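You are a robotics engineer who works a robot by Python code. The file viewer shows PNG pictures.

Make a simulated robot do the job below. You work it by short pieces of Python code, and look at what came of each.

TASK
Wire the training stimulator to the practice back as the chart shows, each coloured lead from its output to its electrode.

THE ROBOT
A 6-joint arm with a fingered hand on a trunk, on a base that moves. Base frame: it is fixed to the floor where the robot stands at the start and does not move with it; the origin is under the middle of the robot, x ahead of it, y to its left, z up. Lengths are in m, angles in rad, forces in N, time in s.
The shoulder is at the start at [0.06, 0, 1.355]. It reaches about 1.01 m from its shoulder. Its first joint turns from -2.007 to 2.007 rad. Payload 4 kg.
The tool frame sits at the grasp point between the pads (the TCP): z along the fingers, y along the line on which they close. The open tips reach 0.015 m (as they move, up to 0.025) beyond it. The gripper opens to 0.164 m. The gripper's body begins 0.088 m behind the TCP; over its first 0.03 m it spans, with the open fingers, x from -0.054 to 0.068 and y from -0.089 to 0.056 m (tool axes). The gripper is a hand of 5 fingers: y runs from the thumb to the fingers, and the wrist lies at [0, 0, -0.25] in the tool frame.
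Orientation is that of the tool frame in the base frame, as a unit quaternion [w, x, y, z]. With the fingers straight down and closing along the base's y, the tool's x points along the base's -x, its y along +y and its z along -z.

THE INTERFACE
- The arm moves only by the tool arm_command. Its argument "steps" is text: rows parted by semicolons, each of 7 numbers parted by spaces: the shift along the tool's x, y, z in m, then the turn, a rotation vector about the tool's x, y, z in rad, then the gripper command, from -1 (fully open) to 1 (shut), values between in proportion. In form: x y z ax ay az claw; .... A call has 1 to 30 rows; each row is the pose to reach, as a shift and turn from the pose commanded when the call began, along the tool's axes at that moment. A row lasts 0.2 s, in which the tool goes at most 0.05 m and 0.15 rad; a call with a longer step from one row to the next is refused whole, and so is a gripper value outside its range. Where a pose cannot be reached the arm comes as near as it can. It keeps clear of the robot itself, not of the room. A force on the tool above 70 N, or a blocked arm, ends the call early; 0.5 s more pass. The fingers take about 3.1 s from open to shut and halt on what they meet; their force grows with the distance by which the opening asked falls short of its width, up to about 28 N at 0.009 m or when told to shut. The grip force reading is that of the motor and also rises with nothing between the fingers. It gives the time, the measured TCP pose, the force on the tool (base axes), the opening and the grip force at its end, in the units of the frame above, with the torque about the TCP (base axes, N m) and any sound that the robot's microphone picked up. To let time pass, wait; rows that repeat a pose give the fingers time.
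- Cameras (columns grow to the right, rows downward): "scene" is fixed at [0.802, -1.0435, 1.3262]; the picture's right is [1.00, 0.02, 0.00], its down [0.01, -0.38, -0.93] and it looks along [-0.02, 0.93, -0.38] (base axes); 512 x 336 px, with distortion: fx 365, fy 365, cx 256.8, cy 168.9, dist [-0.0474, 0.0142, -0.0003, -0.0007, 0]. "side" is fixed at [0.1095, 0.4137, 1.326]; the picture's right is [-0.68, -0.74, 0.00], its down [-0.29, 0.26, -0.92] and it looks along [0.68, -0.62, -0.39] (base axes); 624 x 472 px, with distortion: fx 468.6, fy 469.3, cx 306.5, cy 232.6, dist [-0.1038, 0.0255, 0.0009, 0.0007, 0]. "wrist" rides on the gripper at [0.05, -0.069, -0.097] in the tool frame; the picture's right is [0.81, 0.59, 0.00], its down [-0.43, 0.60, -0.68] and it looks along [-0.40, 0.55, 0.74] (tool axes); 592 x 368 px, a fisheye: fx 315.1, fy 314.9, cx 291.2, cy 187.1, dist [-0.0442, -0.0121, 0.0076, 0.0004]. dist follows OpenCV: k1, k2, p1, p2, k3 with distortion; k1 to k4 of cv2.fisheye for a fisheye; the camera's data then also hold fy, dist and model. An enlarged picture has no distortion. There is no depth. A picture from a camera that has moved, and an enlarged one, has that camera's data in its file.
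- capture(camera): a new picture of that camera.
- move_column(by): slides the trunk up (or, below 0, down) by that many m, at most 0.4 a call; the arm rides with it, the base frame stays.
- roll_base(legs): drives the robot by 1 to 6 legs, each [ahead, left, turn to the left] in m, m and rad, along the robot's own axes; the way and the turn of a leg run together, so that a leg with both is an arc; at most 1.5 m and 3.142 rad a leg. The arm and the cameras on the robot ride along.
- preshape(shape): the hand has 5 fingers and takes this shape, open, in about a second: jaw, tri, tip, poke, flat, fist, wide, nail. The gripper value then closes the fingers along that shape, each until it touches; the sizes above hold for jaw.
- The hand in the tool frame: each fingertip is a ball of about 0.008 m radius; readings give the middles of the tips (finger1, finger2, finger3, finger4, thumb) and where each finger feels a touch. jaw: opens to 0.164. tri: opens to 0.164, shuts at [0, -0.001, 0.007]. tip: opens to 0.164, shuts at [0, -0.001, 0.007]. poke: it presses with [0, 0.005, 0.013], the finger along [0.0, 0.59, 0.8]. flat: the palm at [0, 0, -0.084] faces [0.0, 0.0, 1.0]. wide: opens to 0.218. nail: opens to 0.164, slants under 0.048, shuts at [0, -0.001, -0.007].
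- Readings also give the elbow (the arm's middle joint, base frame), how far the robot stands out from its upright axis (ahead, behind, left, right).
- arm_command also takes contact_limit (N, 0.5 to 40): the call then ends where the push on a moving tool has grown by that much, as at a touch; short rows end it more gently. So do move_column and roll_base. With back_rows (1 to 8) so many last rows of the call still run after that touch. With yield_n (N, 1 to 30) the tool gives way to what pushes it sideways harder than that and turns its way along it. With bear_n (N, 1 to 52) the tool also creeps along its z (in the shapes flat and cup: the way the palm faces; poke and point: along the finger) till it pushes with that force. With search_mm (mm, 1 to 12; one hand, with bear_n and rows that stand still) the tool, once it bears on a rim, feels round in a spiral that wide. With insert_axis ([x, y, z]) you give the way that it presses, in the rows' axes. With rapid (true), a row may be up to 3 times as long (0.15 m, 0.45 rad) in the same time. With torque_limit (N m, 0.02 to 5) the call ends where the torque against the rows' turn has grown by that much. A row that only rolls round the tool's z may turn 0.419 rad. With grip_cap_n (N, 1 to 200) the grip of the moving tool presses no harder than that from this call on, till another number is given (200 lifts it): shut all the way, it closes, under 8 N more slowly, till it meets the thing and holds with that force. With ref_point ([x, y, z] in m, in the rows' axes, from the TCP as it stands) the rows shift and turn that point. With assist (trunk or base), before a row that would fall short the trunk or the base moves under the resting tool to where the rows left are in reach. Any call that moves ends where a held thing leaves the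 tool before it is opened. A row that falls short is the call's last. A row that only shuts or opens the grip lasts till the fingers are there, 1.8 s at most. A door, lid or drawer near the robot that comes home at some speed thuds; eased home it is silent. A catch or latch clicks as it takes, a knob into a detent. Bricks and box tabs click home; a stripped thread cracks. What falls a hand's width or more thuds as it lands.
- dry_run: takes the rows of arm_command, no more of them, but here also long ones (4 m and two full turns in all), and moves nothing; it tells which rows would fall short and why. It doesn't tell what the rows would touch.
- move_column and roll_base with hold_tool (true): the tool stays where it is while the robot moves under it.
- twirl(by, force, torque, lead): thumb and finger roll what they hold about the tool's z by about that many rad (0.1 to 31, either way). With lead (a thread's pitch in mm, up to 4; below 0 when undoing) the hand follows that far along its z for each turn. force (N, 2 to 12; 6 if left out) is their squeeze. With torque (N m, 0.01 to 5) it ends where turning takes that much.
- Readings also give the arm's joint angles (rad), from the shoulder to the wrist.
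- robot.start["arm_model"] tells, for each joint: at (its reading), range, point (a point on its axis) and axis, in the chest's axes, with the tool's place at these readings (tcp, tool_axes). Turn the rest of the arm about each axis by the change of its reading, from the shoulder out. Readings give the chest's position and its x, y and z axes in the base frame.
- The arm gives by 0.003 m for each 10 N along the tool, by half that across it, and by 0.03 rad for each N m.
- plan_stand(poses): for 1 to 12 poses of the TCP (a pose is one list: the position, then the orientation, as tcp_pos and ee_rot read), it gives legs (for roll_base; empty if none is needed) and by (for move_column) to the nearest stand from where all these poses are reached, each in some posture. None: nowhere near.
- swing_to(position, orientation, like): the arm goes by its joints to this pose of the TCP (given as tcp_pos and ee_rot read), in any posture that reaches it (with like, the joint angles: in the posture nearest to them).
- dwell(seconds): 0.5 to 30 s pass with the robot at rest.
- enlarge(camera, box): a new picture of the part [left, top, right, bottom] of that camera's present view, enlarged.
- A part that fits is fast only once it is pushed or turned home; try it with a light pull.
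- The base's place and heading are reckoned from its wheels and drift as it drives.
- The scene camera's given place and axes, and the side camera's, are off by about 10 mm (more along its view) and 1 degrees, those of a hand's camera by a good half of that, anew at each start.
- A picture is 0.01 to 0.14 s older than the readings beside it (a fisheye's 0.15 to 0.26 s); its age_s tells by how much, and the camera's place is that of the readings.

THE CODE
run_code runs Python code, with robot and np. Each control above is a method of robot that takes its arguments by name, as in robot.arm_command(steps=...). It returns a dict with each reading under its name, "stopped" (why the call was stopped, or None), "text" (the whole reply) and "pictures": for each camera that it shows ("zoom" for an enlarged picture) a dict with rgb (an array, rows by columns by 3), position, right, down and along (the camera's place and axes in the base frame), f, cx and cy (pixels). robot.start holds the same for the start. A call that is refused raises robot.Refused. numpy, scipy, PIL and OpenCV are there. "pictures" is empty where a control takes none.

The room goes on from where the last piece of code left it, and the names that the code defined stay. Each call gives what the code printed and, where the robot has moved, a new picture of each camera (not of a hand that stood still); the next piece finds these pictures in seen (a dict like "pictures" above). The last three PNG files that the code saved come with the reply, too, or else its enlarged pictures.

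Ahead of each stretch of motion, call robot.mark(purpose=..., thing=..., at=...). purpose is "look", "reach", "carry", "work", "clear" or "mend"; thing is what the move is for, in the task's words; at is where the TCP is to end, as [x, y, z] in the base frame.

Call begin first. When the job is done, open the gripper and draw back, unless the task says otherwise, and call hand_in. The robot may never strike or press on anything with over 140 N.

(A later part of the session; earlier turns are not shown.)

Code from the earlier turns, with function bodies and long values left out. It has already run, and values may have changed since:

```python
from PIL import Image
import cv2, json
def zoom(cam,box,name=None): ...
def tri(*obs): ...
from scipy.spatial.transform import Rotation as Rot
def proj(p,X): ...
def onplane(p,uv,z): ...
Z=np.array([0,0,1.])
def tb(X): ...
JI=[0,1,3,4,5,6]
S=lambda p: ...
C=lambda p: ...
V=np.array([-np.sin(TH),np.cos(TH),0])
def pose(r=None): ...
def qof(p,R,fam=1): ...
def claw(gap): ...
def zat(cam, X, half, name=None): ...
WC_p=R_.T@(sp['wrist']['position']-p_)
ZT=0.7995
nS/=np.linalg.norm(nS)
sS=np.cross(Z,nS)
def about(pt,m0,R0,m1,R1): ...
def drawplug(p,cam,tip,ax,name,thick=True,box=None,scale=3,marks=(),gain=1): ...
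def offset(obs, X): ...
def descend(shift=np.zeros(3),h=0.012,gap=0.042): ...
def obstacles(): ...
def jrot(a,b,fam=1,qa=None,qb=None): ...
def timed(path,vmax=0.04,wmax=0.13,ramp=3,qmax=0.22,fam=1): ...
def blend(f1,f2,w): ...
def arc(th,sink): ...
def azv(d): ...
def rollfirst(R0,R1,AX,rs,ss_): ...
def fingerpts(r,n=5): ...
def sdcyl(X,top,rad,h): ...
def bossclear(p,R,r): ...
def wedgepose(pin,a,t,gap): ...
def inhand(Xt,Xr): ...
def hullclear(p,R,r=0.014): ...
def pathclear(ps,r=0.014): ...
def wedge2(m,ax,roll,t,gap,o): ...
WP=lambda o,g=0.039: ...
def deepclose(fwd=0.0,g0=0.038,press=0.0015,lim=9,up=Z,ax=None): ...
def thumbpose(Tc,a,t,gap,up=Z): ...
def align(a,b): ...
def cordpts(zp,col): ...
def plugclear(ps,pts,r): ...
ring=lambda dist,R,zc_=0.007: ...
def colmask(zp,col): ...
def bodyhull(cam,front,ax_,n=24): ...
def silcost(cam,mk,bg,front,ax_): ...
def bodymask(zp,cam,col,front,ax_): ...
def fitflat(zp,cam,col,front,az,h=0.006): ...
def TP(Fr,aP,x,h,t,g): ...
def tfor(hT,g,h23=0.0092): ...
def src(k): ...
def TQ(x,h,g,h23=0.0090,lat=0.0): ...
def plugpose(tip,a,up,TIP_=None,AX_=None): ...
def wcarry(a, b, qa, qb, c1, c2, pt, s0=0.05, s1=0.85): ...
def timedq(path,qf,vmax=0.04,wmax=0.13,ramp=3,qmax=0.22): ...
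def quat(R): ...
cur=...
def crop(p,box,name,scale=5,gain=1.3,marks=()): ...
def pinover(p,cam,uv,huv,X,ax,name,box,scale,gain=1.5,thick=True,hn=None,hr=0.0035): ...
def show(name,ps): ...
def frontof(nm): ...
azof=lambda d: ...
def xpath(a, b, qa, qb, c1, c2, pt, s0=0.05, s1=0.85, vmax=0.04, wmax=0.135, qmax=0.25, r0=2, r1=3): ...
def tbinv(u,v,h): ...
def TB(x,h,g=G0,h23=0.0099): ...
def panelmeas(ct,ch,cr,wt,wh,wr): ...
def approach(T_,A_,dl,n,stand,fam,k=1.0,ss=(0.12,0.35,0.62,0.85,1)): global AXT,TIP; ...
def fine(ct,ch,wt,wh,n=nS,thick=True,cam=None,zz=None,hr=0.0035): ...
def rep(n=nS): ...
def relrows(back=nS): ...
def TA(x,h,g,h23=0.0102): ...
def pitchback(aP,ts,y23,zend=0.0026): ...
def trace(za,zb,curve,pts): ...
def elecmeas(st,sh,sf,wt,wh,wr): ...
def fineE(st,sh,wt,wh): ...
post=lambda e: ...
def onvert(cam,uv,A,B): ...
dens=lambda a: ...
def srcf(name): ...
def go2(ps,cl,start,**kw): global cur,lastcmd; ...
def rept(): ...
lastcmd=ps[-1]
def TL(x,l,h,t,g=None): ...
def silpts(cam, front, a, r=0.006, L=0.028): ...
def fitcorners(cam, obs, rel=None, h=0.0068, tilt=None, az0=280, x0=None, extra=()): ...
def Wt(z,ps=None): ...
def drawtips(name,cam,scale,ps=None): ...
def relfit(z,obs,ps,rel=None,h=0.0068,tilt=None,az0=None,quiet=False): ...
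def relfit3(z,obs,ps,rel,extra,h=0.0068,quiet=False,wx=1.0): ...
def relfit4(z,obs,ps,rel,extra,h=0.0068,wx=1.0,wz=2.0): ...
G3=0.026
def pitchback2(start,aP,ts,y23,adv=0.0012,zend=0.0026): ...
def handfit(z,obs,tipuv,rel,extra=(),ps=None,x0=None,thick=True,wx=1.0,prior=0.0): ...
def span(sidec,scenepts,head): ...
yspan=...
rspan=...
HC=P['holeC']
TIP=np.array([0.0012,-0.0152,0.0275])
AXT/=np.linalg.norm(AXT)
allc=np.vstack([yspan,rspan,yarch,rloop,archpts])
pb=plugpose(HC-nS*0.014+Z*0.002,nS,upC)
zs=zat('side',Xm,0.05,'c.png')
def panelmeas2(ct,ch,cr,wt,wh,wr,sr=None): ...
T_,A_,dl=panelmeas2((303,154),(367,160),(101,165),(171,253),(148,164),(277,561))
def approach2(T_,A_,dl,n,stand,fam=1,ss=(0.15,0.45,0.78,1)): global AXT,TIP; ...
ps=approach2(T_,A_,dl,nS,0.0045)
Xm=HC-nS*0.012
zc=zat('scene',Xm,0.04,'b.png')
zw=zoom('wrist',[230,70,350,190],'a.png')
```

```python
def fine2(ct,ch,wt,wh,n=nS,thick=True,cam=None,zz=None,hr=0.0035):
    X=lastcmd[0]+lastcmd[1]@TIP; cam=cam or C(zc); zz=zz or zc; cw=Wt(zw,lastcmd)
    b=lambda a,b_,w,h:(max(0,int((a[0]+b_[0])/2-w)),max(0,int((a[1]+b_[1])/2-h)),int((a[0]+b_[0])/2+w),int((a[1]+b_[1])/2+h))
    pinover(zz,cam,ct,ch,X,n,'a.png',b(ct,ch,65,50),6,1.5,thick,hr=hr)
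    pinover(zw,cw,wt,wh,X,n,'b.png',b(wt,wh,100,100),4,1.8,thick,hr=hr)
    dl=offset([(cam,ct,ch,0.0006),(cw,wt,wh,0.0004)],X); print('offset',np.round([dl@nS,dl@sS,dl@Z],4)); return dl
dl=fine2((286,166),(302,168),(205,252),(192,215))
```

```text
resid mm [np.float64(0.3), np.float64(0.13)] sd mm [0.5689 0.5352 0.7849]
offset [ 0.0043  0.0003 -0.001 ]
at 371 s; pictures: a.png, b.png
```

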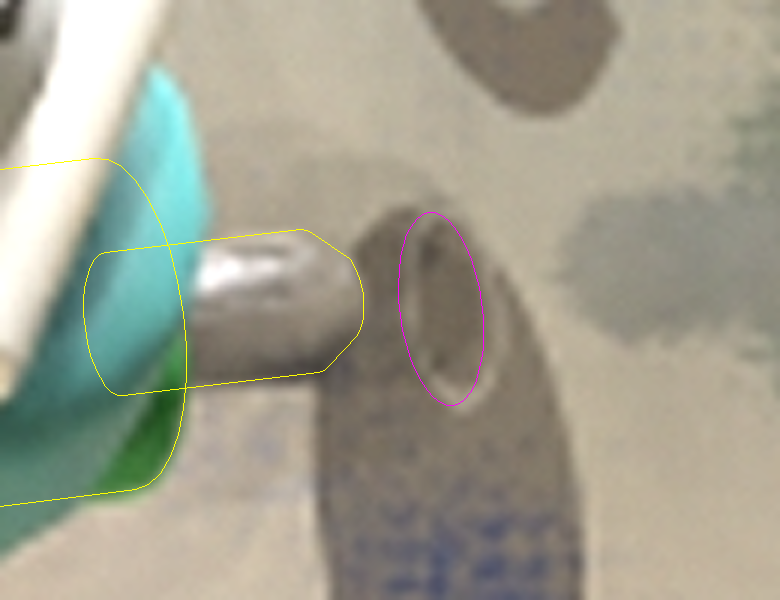

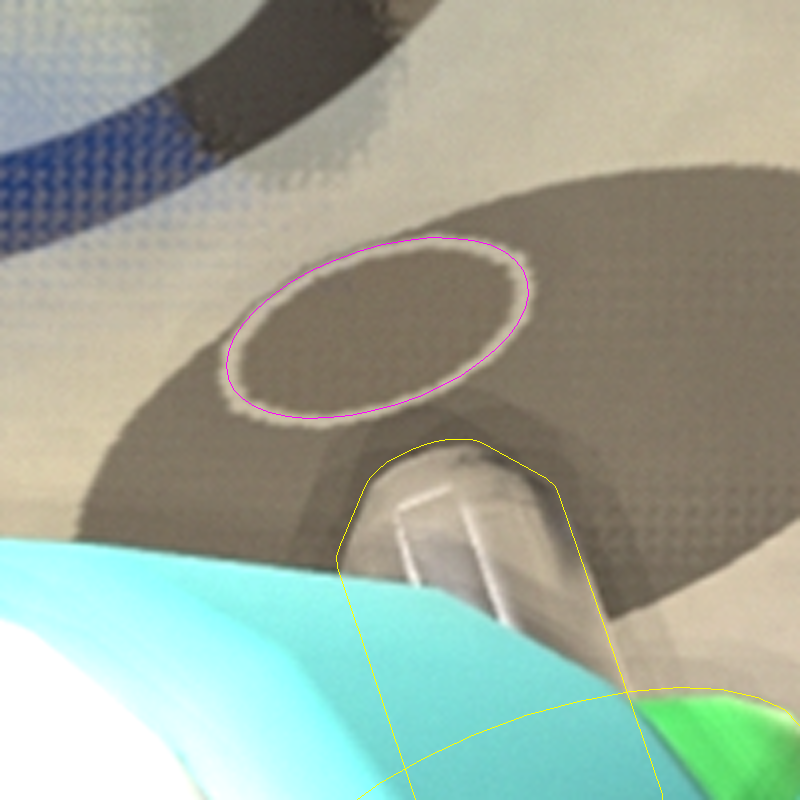

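```python
dl=offset([(C(zc),(285,166),(304,168.5),0.0006),(Wt(zw,lastcmd),(205.3,253),(191.7,215.3),0.0004)],lastcmd[0]+lastcmd[1]@TIP); print(np.round([dl@nS,dl@sS,dl@Z],4))
p0,R0=lastcmd; off=dl-nS*(dl@nS); D0=dl@nS
robot.mark(purpose='work',thing='green lead, thick pin into output C',at=list(map(float,p0+off+nS*(D0+0.009))))
ps=[(p0+off+nS*(D0+d),R0) for d in (-0.003,-0.0015,0.0005,0.0025,0.004,0.0055,0.007)]
go2(ps,1.0,lastcmd,contact_limit=4.5); rep()
zc=zat('scene',Xm,0.04,'b.png'); zw=zoom('wrist',[230,90,410,270],'a.png')
```

```text
resid mm [np.float64(0.02), np.float64(0.01)] sd mm [0.5691 0.5355 0.7853]
[ 0.0048  0.0005 -0.0014]
stop stopped in row 7: the force on the tool changed by as much as was asked; the commanded pose now lies on the row's line, as far along as the tool got F [-2.  -0.5  0.9] gap 0.0233 grip 8.2 ['touch: [[0.0057, -0.002, 0.0044], [0.0045, 0.008, 0.0024], [-0.0057, 0.0088, 0.0022], [-0.0077, -0.0015, 0.0027], [-0.0003, -0.0081, 0.0059]]']
moved [ 0.0072  0.0016 -0.0006] depth 0.0024 F [-2.1  0.1  0.9]
at 373 s; pictures: scene, wrist, side, b.png, a.png
```

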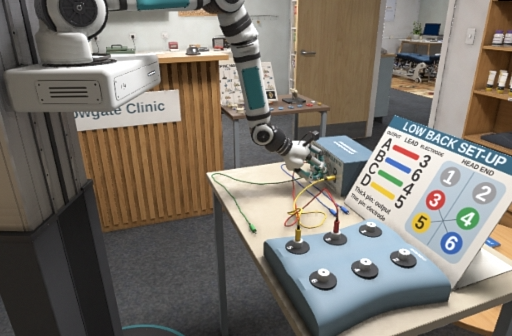

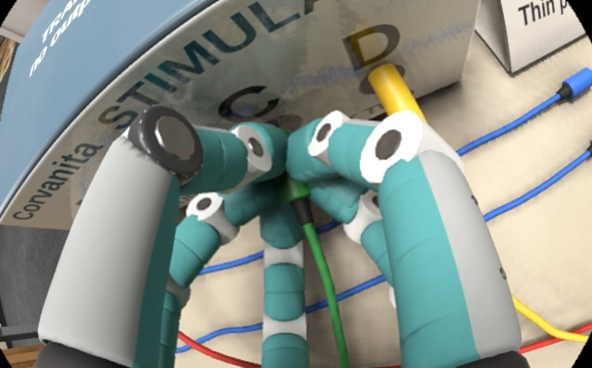

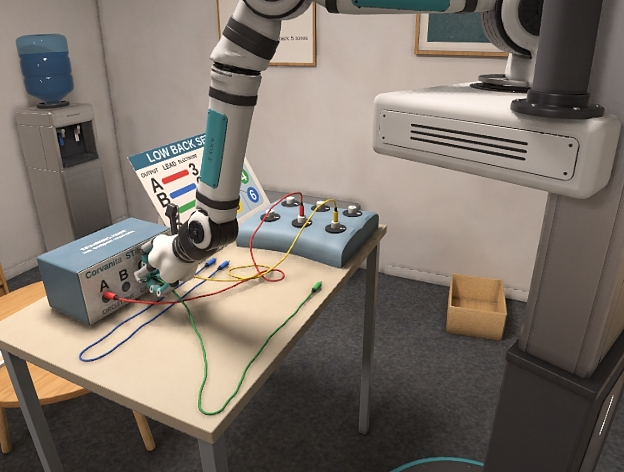

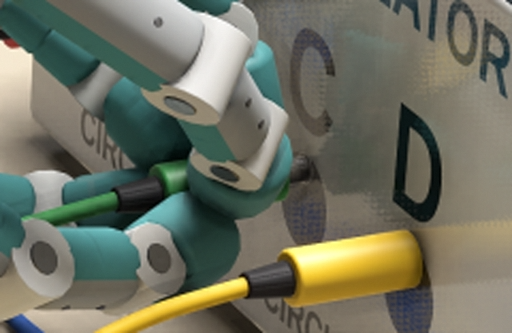

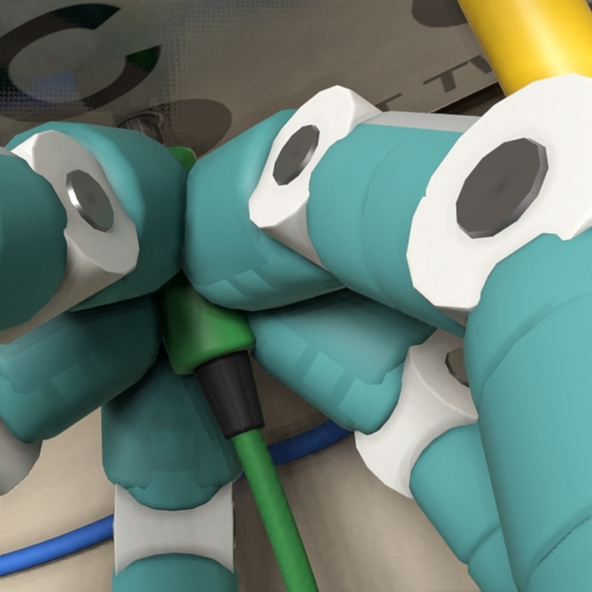

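```python
z5=zoom('wrist',[250,105,300,155]); im=np.clip(np.array(z5['rgb']).astype(float)*2.2,0,255).astype(np.uint8); Image.fromarray(im).save('a.png')
z6=zat('scene',HC-nS*0.006,0.02); im=np.clip(np.array(z6['rgb']).astype(float)*1.7,0,255).astype(np.uint8); Image.fromarray(cv2.resize(im,None,fx=2,fy=2,interpolation=cv2.INTER_CUBIC)).save('b.png')
zs=zat('side',Xm,0.04,'c.png')
print(cur['text'])
```

```text
time: 372.9
tcp_pos: [0.9774, 0.0632, 0.8569]
ee_rot: [-0.322, 0.75, -0.492, 0.304]
ft_force: [-2.0, -0.5, 0.9]
wrist_torque: [0.03, 0.0, 0.03]
finger_gap: 0.0233
grip_force: 8.2
shape: jaw
fingertips: [[0.0109, -0.0035, 0.0018], [0.0095, 0.0109, 0.0045], [-0.0107, 0.0121, 0.0033], [-0.0106, -0.0037, 0.0026], [-0.0002, -0.0126, 0.0031]]
touch: [[0.0057, -0.002, 0.0044], [0.0045, 0.008, 0.0024], [-0.0057, 0.0088, 0.0022], [-0.0077, -0.0015, 0.0027], [-0.0003, -0.0081, 0.0059]]
joint angles: [-0.696, 1.347, 0.0, 1.562, -2.581, 0.716, -0.328]
elbow: [0.6834, -0.0658, 1.3939]
joints allow a turn about the tool's z of: [3.316, -2.618]
trunk travel left (down, up): [-0.883, 0.107]
robot x, y, heading: [0.3492, -0.2908, -0.01]
stands out: [0.647, 0.328, 0.412, 0.308]
chest position: [0.3533, -0.289, 1.3551]
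chest axes: [[1.0, -0.0073, -0.0014], [0.0073, 1.0, -0.0023], [0.0014, 0.0023, 1.0]]
stopped in row 7: the force on the tool changed by as much as was asked; the commanded pose now lies on the row's line, as far along as the tool got
at 373 s; pictures: a.png, b.png, c.png
```

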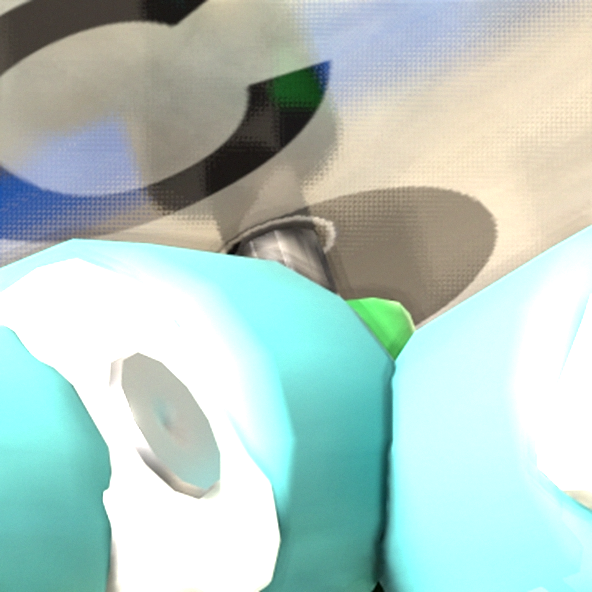

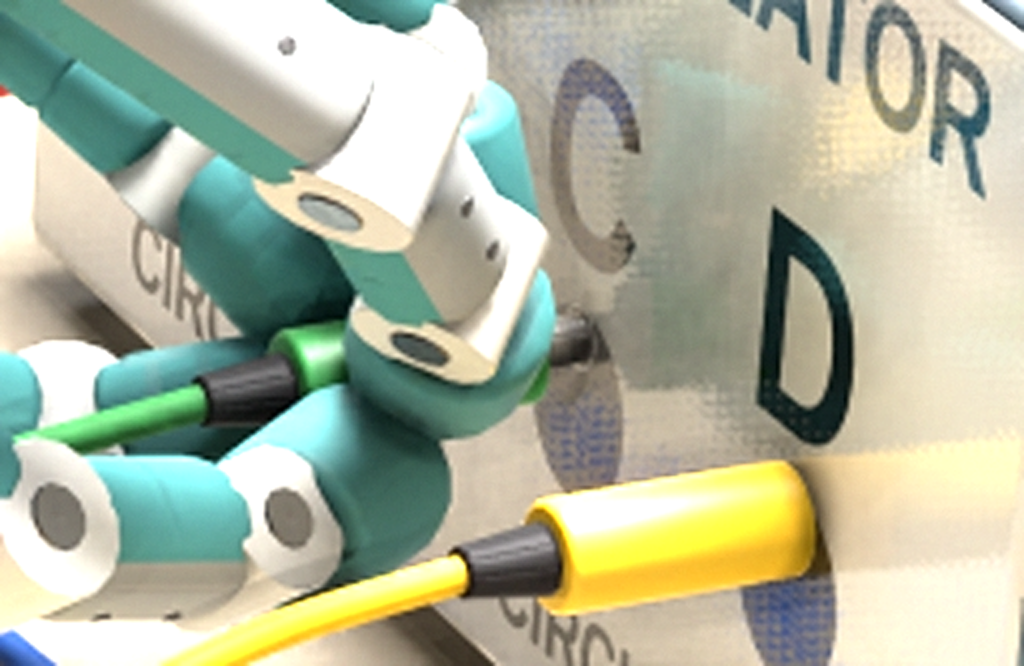

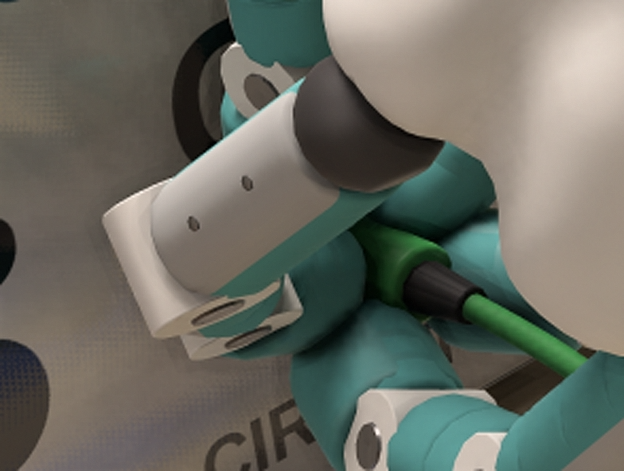

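```python
st=(p0+off+nS*(D0+0.0025),R0)
ps=[(st[0]+nS*d,R0) for d in (0.0005,0.002,0.0035,0.005,0.0065,0.008,0.0095,0.0108,0.012)]
go2(ps,1.0,st,contact_limit=13,grip_cap_n=13); rep(); print(cur['text'])
zc=zat('scene',Xm,0.04,'b.png'); zw=zoom('wrist',[230,90,410,270],'a.png')
```

```text
stop None F [-8.3 -1.4  0.7] gap 0.0236 grip 13.4 ['touch: [[0.0058, -0.0013, 0.0025], [0.0059, 0.0083, 0.0023], [-0.0062, 0.0083, 0.0019], [-0.0056, -0.0012, 0.0032], [-0.0006, -0.0076, 0.0035]]', 'heard: snap']
moved [ 0.0163  0.0005 -0.0001] depth 0.0115 F [-8.4  1.1  0.7]
time: 375.1
tcp_pos: [0.9864, 0.0648, 0.8574]
ee_rot: [-0.319, 0.751, -0.492, 0.303]
ft_force: [-8.3, -1.4, 0.7]
wrist_torque: [-0.01, 0.01, -0.01]
finger_gap: 0.0236
grip_force: 13.4
shape: jaw
fingertips: [[0.0095, -0.0028, 0.0006], [0.0104, 0.0098, 0.0028], [-0.0098, 0.0101, 0.0042], [-0.0104, -0.003, 0.0005], [-0.0004, -0.0116, 0.0015]]
touch: [[0.0058, -0.0013, 0.0025], [0.0059, 0.0083, 0.0023], [-0.0062, 0.0083, 0.0019], [-0.0056, -0.0012, 0.0032], [-0.0006, -0.0076, 0.0035]]
joint angles: [-0.688, 1.351, 0.0, 1.538, -2.576, 0.691, -0.346]
elbow: [0.6849, -0.0705, 1.3941]
joints allow a turn about the tool's z of: [3.316, -2.618]
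trunk travel left (down, up): [-0.883, 0.107]
robot x, y, heading: [0.3492, -0.2908, -0.01]
stands out: [0.654, 0.328, 0.413, 0.308]
chest position: [0.3512, -0.2879, 1.3544]
chest axes: [[1.0, -0.0072, -0.0006], [0.0072, 1.0, -0.0022], [0.0006, 0.0022, 1.0]]
heard: snap
at 375 s; pictures: scene, wrist, side, b.png, a.png
```

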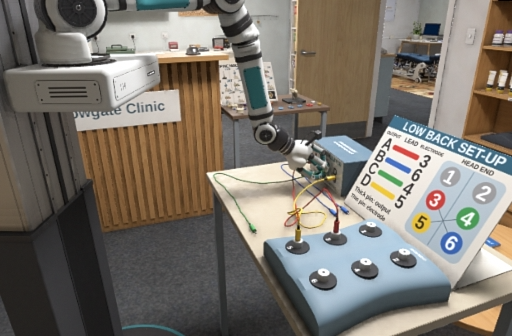

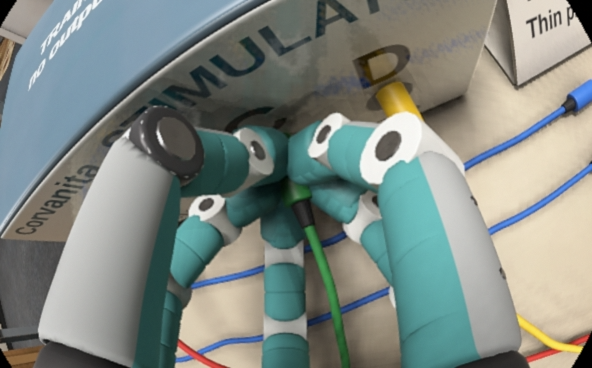

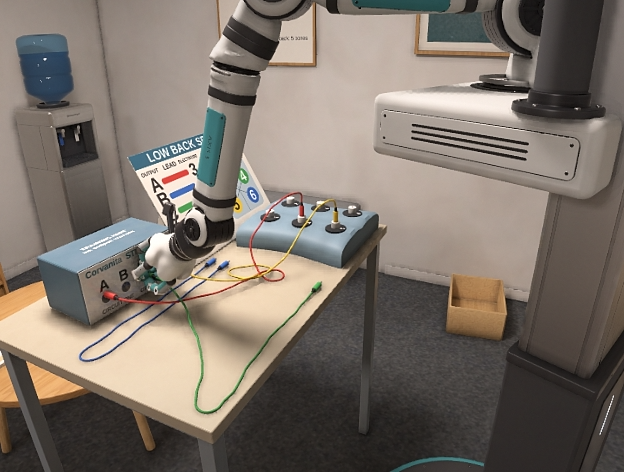

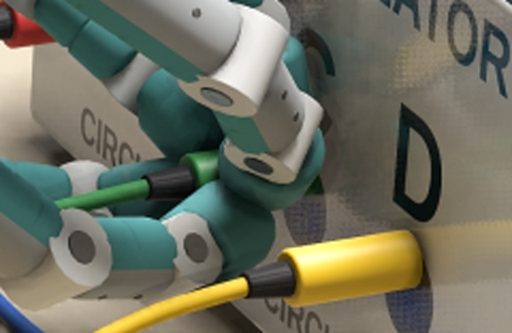

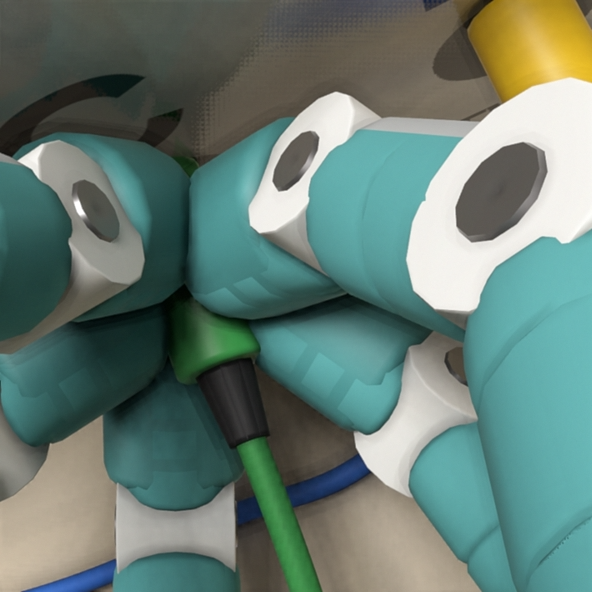

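```python
p2,R2=lastcmd
ps=[(p2-nS*d,R2) for d in (0.002,0.0042,0.006,0.0072,0.0072,0.0072)]
go2(ps,1.0,lastcmd,contact_limit=14); rep()
zc=zat('scene',Xm,0.04,'b.png')
Xn=tbinv(0.633,-0.48,0.007)
zs=zat('side',Xn,0.05,'c.png'); zc2=zat('scene',Xn,0.05,'a.png')
```

```text
stop None F [ 2.1 -0.8  0.1] gap 0.0225 grip 12.5 ['touch: [[0.0059, -0.0007, 0.0024], [0.0061, 0.0075, 0.002], [-0.0058, 0.0089, 0.0022], [-0.0072, -0.0017, 0.003], [0.0004, -0.0071, 0.0048]]']
moved [0.0144 0.0017 0.0005] depth 0.0096 F [ 1.8 -1.4  0.1]
at 377 s; pictures: scene, wrist, side, b.png, c.png, a.png
```

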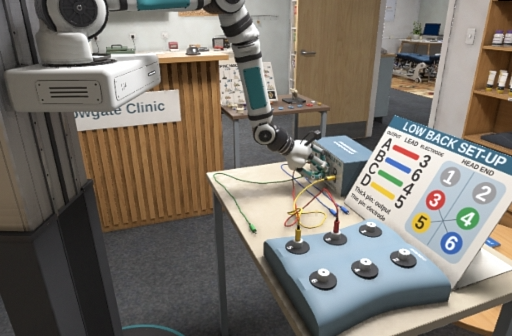

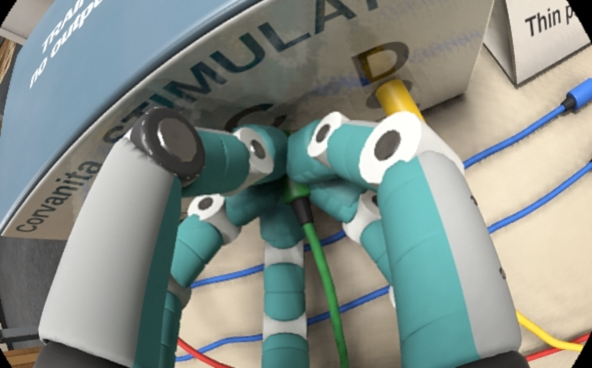

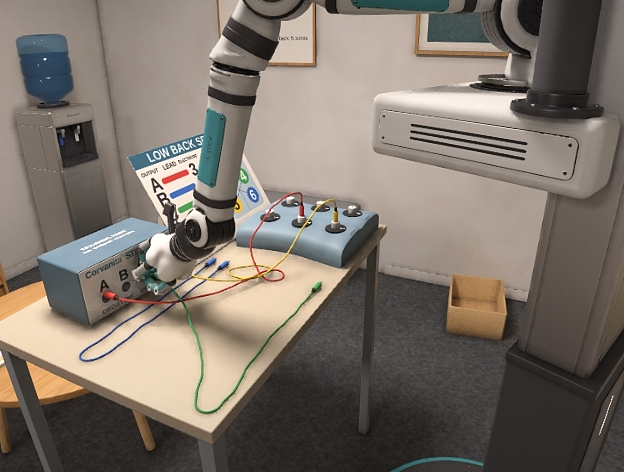

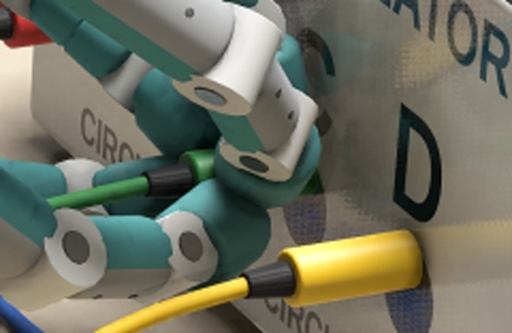

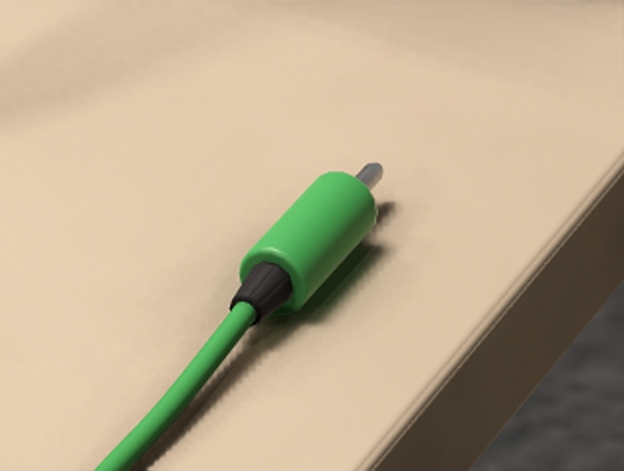

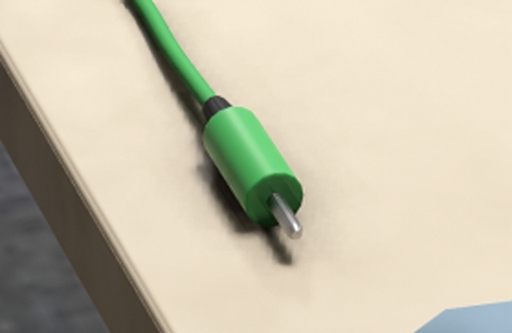

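```python
Xt,res=tri((S(zs),(377,167)),(C(zc2),(296,232))); print(tb(Xt).round(4),res)
Xr,res=tri((S(zs),(245,308)),(C(zc2),(214,103))); print(tb(Xr).round(4),res)
print(azof(Xt-Xr),np.linalg.norm(Xt-Xr))
for n,c,uv in [('s tip',S(zs),(377,167)),('s rel',S(zs),(245,308)),('c tip',C(zc2),(296,232)),('c front',C(zc2),(274,200))]: print(n,tb(onplane(c,uv,ZT+0.0068)).round(4))
lastcmd=(lastcmd[0]+nS*0.0004+sS*0.0008+Z*0.0013,lastcmd[1])
aP=azv(270.5); Fk=tbinv(0.633,-0.4928,0.0068)
G1=0.031
def relrows2(pa,back=nS):
    Ra=pa[1]; b0=pa[0]+back*0.002
    rel=[(0.0,0,0,0.0215),(0.004,0,0,0.0255),(0.0095,0.001,0,0.031),(0.015,0.005,0.002,0.036),(0.019,0.012,0.008,0.038),(0.021,0.022,0.019,0.038)]
    return [(b0-back*b-Ra[:,2]*z+Z*h,Ra) for b,z,h,g in rel],[claw(x[3]) for x in rel]
ps0,cl0=relrows2(lastcmd)
for t in (10,6,5,4,3): print(t,qof(*TL(11.3,0,22,t,G1),1)[JI].round(2))
pb=TL(11.3,0,23,6,G1); qb=qof(*pb,1)
p1=ps0[-1]; q1=qof(*p1,1); Ra=p1[1]
ps1,Q=xpath(p1,pb,q1,qb,-Ra[:,2]*0.04+Z*0.05,Z*0.10+V*0.02,np.zeros(3),0.05,0.85,vmax=0.035,r0=0)
print(len(ps1),Q[:,5].round(2),[tb(p).round(3).tolist() for p,R in ps1]); print(plugclear(ps1,allc,0.026),pathclear(ps1,0.026))
print([ (plugclear([x],yspan,0.008+g/2),plugclear([x],rspan,0.008+g/2)) for x,g in zip(ps0,(0.0215,0.0255,0.031,0.036,0.038,0.038))])
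```

```text
[ 0.6329 -0.5062  0.007 ] [0.00017422215092469806, 0.0001742221509247116]
[ 0.6333 -0.4549  0.0073] [0.00015729836285363196, 0.00015729836285377757]
269.5480853306941 0.05124131675877
s tip [ 0.6328 -0.5064  0.0068]
s rel [ 0.6335 -0.4556  0.0068]
c tip [ 0.6332 -0.5057  0.0068]
c front [ 0.633  -0.4932  0.0068]
10 [-0.34  1.11  2.07 -1.86  0.18  0.24]
6 [-0.29  1.1   2.08 -1.99  0.11  0.32]
5 [-0.28  1.09  2.08 -2.04  0.1   0.36]
4 [-0.26  1.09  2.08 -2.11  0.08  0.41]
3 [-0.25  1.09  2.08 -2.2   0.06  0.49]
16 [0.73 0.66 0.6  0.54 0.48 0.43 0.38 0.33 0.28 0.24 0.19 0.15 0.12 0.11 0.11 0.11] [[0.879, -0.303, 0.114], [0.856, -0.316, 0.124], [0.833, -0.329, 0.128], [0.811, -0.342, 0.129], [0.791, -0.356, 0.129], [0.77, -0.369, 0.127], [0.751, -0.382, 0.123], [0.733, -0.395, 0.119], [0.715, -0.408, 0.113], [0.697, -0.421, 0.106], [0.681, -0.434, 0.097], [0.665, -0.447, 0.086], [0.649, -0.46, 0.07], [0.638, -0.472, 0.051], [0.633, -0.478, 0.036], [0.633, -0.48, 0.027]]
[0.045, 0.061, 0.07, 0.076, 0.083, 0.089, 0.076, 0.066, 0.06, 0.052, 0.047, 0.043, 0.041, 0.042, 0.04, 0.039] {'table': 0.0111}
[([0.009], [0.011]), ([0.009], [0.008]), ([0.01], [0.003]), ([0.013], [-0.002]), ([0.017], [0.005]), ([0.029], [0.02])]
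at 377 s; pictures: none, as the robot has not moved
```

```python
aP=azv(269.7); Fk=tbinv(0.633,-0.4929,0.0068)
def relrows2(pa,back=nS):
    Ra=pa[1]; b0=pa[0]+back*0.002
    rel=[(0.0,0,0,0.0215),(0.004,0,0,0.0255),(0.009,0.001,0.0005,0.031),(0.0135,0.005,0.004,0.036),(0.018,0.012,0.010,0.038),(0.021,0.022,0.020,0.038)]
    return [(b0-back*b-Ra[:,2]*z+Z*h,Ra) for b,z,h,g in rel],[claw(x[3]) for x in rel]
ps0,cl0=relrows2(lastcmd)
pb=TL(11.3,0,22,5.5,G1); qb=qof(*pb,1)
p1=ps0[-1]; q1=qof(*p1,1); Ra=p1[1]
ps1,Q=xpath(p1,pb,q1,qb,-Ra[:,2]*0.04+Z*0.05,Z*0.10+V*0.02,np.zeros(3),0.05,0.85,vmax=0.035,r0=0)
cl=cl0+[claw(0.038 if i<6 else 0.0345 if i<8 else G1) for i in range(len(ps1))]
robot.mark(purpose='clear',thing='green lead, thick plug in output C',at=list(map(float,ps0[-1][0])))
robot.mark(purpose='reach',thing='green lead, thin plug',at=list(map(float,pb[0])))
go2(ps0+ps1,cl,lastcmd,grip_cap_n=13); rept(); print(cur['fingertips'])
Xg=Fk-aP*0.005
zw=zoom('wrist',[230,80,410,260],'a.png'); zc=zat('scene',Xg,0.05,'b.png'); zs=zat('side',Xg,0.05,'c.png')
zk=zat('side',HC-nS*0.02,0.07)
```

```text
stop None F [-0.3 -0.1 -0.1] gap 0.0307 grip 0.1 []
F along -0.0 lat -0.3 z -0.1
f1 x -6.6 lat -22.0 h 22.0 | f2 x -33.2 lat -13.5 h 18.3 | f3 x -33.0 lat 14.4 h 18.8 | f4 x -6.8 lat 21.5 h 20.6 | th x 8.7 lat 0.4 h 21.3 | 
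[[0.0221, -0.0074, 0.0059], [0.0136, 0.0194, 0.0071], [-0.0143, 0.0192, 0.0065], [-0.0214, -0.0071, 0.0071], [-0.0003, -0.0226, 0.0079]]
at 382 s; pictures: scene, wrist, side, a.png, b.png, c.png
```

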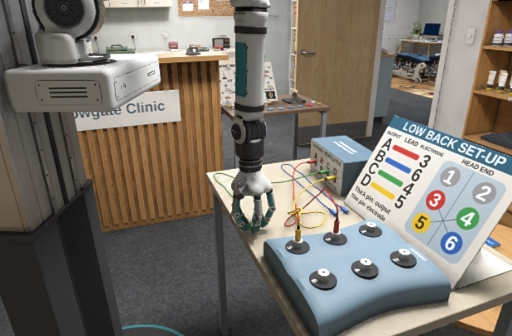

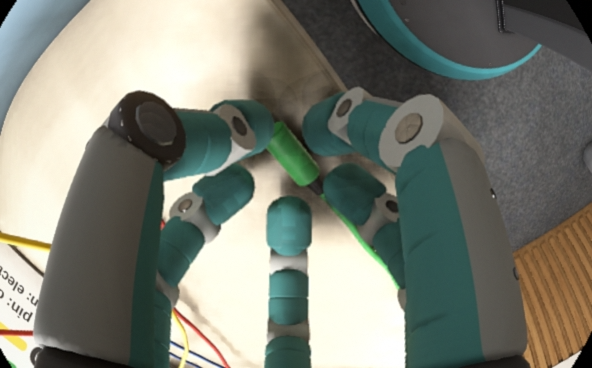

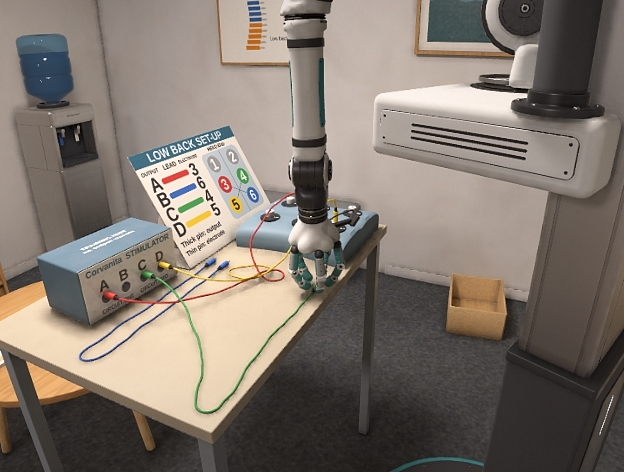

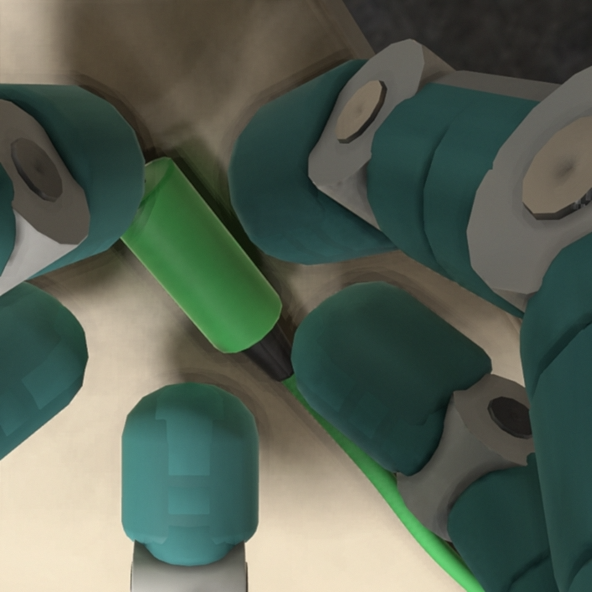

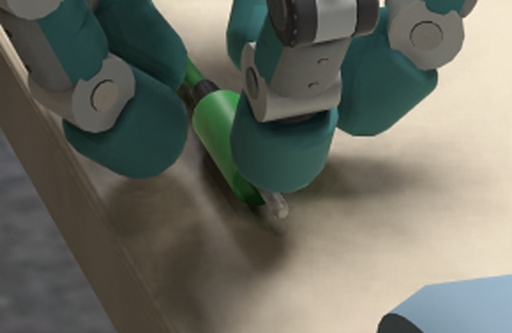

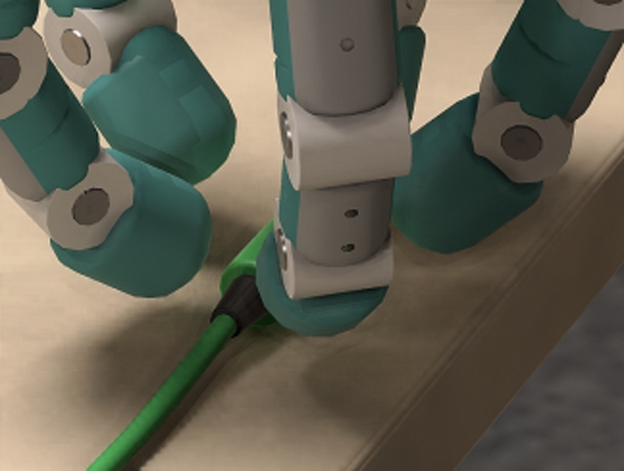

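```python
fr,a,cam=relfit(zw,[(169,158),None,(281,303),(218,349)],lastcmd,rel=(286,377),tilt=0)
drawplug(zw,cam,fr+a*0.0135,a,'a.png',thick=False,scale=1.5); drawtips('a.png',cam,1.5,lastcmd)
print('Fk',tb(Fk).round(4),'fit',tb(fr).round(4),'d along %.1f lat %.1f'%((fr-Fk)@aP*1e3,(fr-Fk)@np.cross(Z,aP)*1e3))
def rdoff():
    p,R=lastcmd; d1=pose()[0]-p; d2=np.array(seen['wrist']['position'])-(p+R@WC_p)
    print('reading-cmd',tb(d1+Z*ZT).round(4),'cam-cmd',tb(d2+Z*ZT).round(4))
rdoff()
Image.fromarray(zk['rgb']).save('b.png')
```

```text
pivot [ 632.7 -494.2] az 269.2 tilt 0.0 rms 2.1 hand az 269.7
   f1 world x -5.9 lat -21.9 h 21.4  plug frame x -5.9 up 14.6
   f2 world x -32.6 lat -13.6 h 17.6  plug frame x -32.6 up 10.8
   f3 world x -32.7 lat 14.3 h 18.2  plug frame x -32.7 up 11.4
   f4 world x -6.5 lat 21.6 h 20.1  plug frame x -6.5 up 13.3
   th world x 9.2 lat 0.6 h 20.8  plug frame x 9.2 up 14.0
Fk [ 0.633  -0.4929  0.0068] fit [ 0.6327 -0.4942  0.0068] d along 1.3 lat -0.3
reading-cmd [0.0001 0.0018 0.0006] cam-cmd [ 0.0007  0.0012 -0.0006]
at 382 s; pictures: a.png, b.png
```

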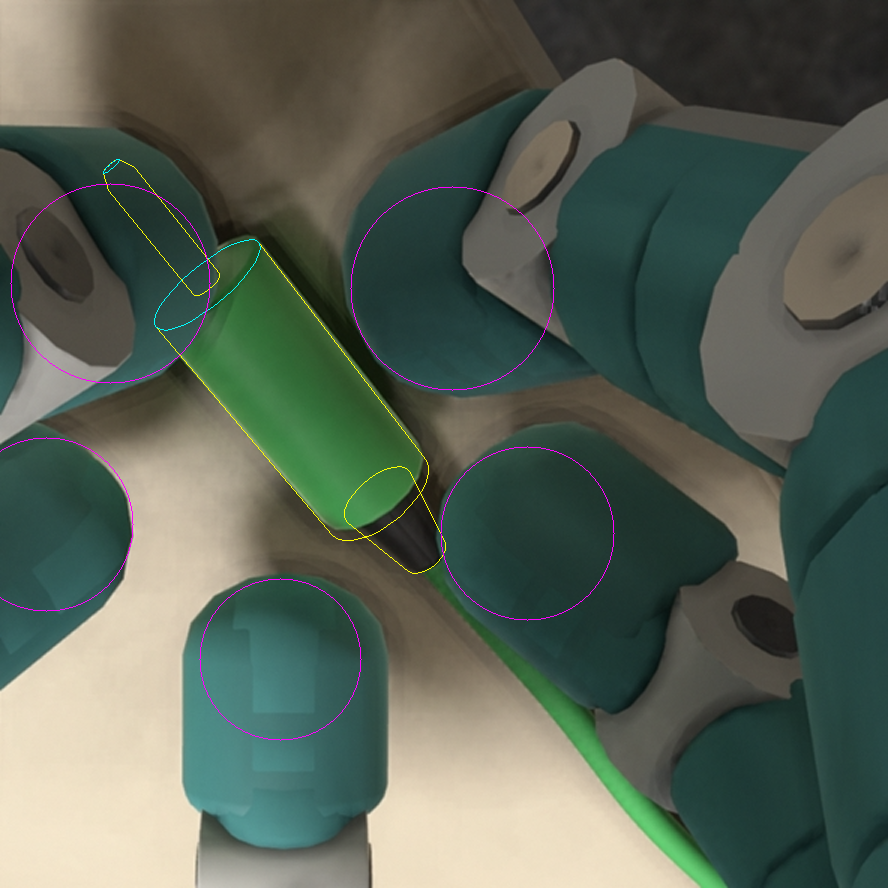

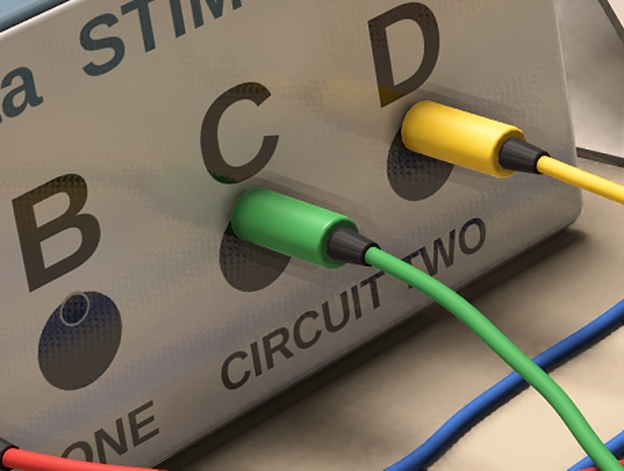

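```python
Fk=Fk+aP*0.0017-np.cross(Z,aP)*0.0005
ps=[TL(x,0,h,t,G1) for x,h,t in [(11.2,20,5),(12.0,18,4.4),(12.0,16.4,3.9),(12.1,15.0,3.5),(12.4,13.8,3.2),(12.9,12.6,2.9),(13.4,11.5,2.7)]]
print([qof(p,R,1)[JI].round(2).tolist() for p,R in ps[-2:]])
go2(ps,claw(G1),lastcmd,contact_limit=4,grip_cap_n=1); print(cur['fingertips']); rept(); rdoff()
zw=zoom('wrist',[230,80,410,260],'a.png'); zc=zat('scene',Xg,0.05,'b.png'); zs=zat('side',Xg,0.05,'c.png')
```

```text
[[-0.25, 1.12, 2.05, -2.26, 0.06, 0.56], [-0.24, 1.12, 2.05, -2.3, 0.06, 0.59]]
stop None F [0.3 0.4 0.5] gap 0.0307 grip 0.1 ['touch: [-, [0.009, 0.02, 0.0163], -, -, [0.0009, -0.0212, 0.0133]]']
[[0.0221, -0.0074, 0.0059], [0.014, 0.0191, 0.0055], [-0.0143, 0.0192, 0.0065], [-0.0214, -0.0071, 0.0071], [-0.0003, -0.0226, 0.0079]]
F along -0.3 lat 0.4 z 0.5
f1 x -3.6 lat -21.4 h 11.7 | f2 x -30.1 lat -13.4 h 10.9 | f3 x -30.2 lat 14.9 h 9.9 | f4 x -3.9 lat 22.1 h 10.6 | th x 11.6 lat 1.0 h 10.5 | 
reading-cmd [0.0007 0.001  0.0001] cam-cmd [0.0013 0.0102 0.0118]
at 384 s; pictures: scene, wrist, side, a.png, b.png, c.png
```

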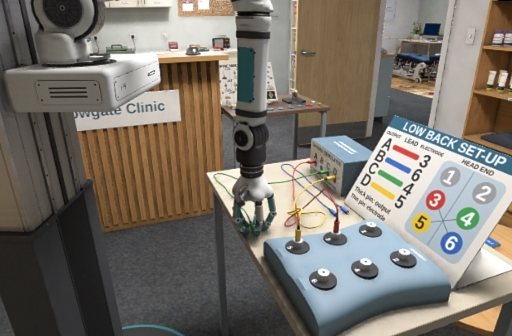

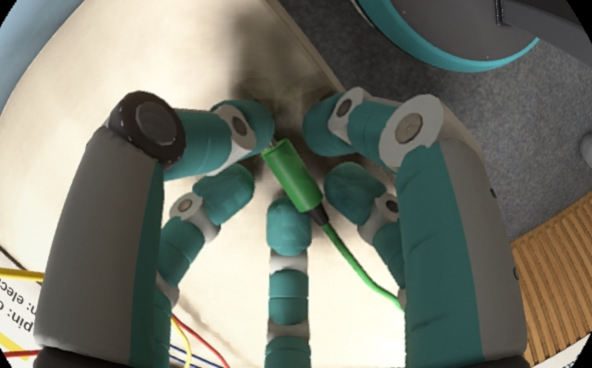

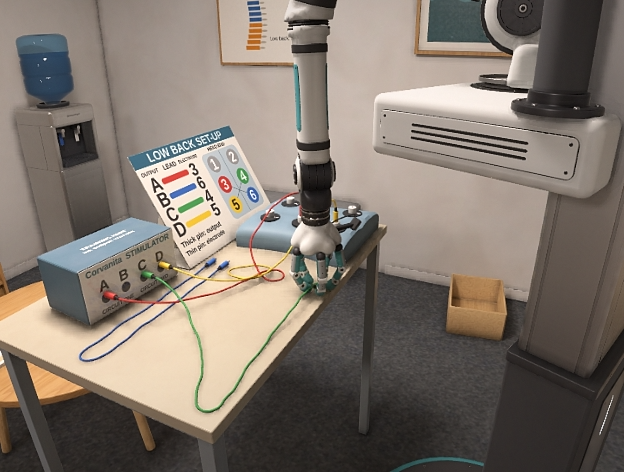

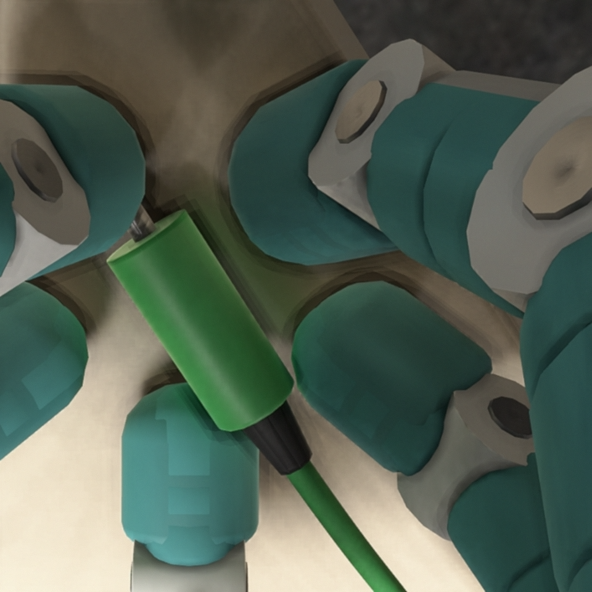

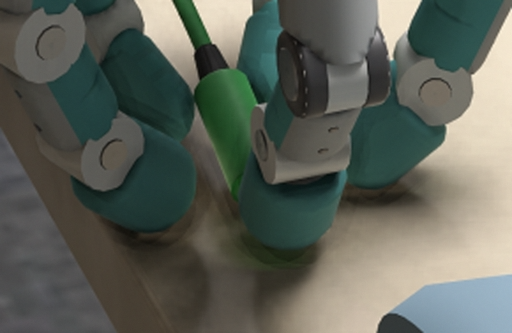

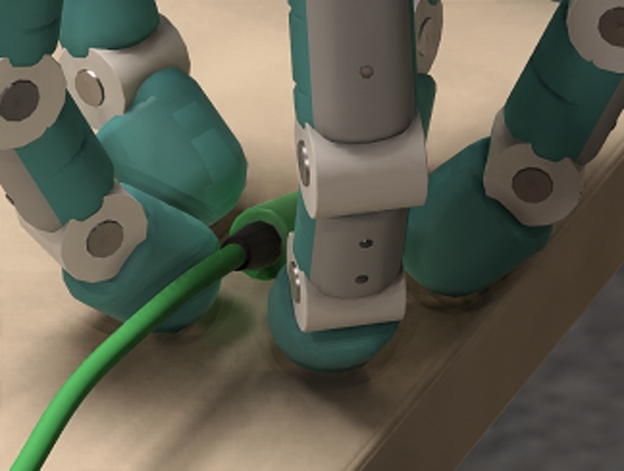

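```python
relflat=tbinv(0.633,-0.4929,0.0068)-azv(269.7)*0.037
offS=np.array([224,323])-proj(S(zs),relflat)[0]; offC=np.array([203,86])-proj(C(zc),relflat)[0]; print(offS,offC)
psC=(lastcmd[0]+V*0.0015+Z*0.0003,lastcmd[1])
fr,a,cam,psT=relfit4(zw,[(187,209),(107,263),(295,383),(219,427)],psC,(297,467),[(S(zs),(235,254),offS),(C(zc),(205,50),offC)],wx=1.5,wz=3)
drawplug(zw,cam,fr+a*0.0135,a,'a.png',thick=False,scale=1.5); drawtips('a.png',cam,1.5,psT)
```

```text
[-3.7018  2.9824] [-0.3787 -5.2024]
pivot [ 631.7 -492.5] az 268.5 tilt 18.0 rms 1.8 hand az 269.7 hand off [ 0.8 -0.3 -1. ] [ 0.  2.  1. -1. -1. -2.  0.  3. -2. -3.  1. -0. -1. -2.  2. -1. -3.]
   f1 world x -1.1 lat -20.7 h 10.9  plug frame x -4.2 up 3.3
   f2 world x -27.8 lat -13.2 h 10.1  plug frame x -29.3 up -5.8
   f3 world x -28.4 lat 15.1 h 9.1  plug frame x -29.6 up -6.9
   f4 world x -2.3 lat 22.8 h 9.7  plug frame x -4.9 up 1.8
   th world x 13.7 lat 2.0 h 9.6  plug frame x 10.3 up 6.7
at 384 s; pictures: a.png
```

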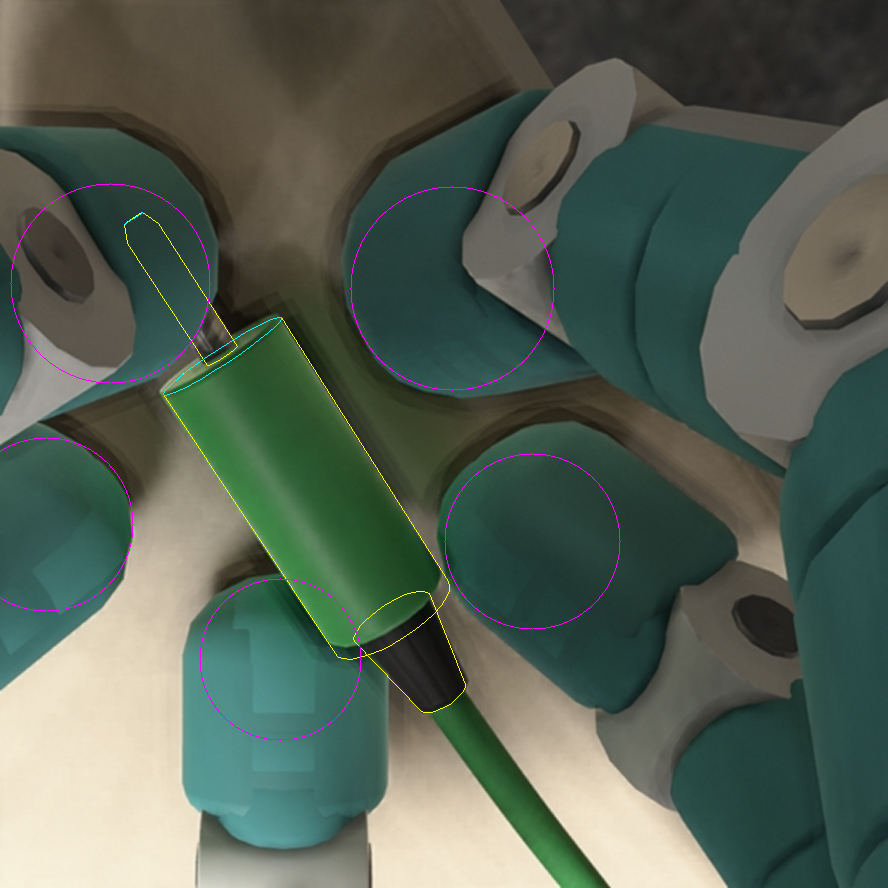

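```python
ps=[TL(13.2,-0.5,11.4,2.7,G3),TL(13.2,-0.7,11.4,2.7,G3)]
go2(ps,claw(G3),lastcmd); print(cur['fingertips']); rept()
zw=zoom('wrist',[230,80,410,260],'a.png'); zc=zat('scene',Xg,0.05,'b.png'); zs=zat('side',Xg,0.05,'c.png')
```

```text
stop None F [ 0.2  0.  -0.7] gap 0.0288 grip 1.0 ['touch: [-, -, [-0.0057, 0.0162, 0.0043], -, -]']
[[0.0215, -0.0073, 0.006], [0.0129, 0.0185, 0.0066], [-0.0132, 0.0174, 0.0056], [-0.0203, -0.0059, 0.0058], [-0.0001, -0.0223, 0.006]]
F along 0.1 lat 0.2 z -0.7
f1 x -0.0 lat -21.4 h 12.2 | f2 x -25.8 lat -12.8 h 10.4 | f3 x -24.7 lat 13.3 h 11.5 | f4 x -1.5 lat 20.4 h 12.4 | th x 15.0 lat 0.2 h 13.0 |
at 384 s; pictures: scene, wrist, side, a.png, b.png, c.png
```

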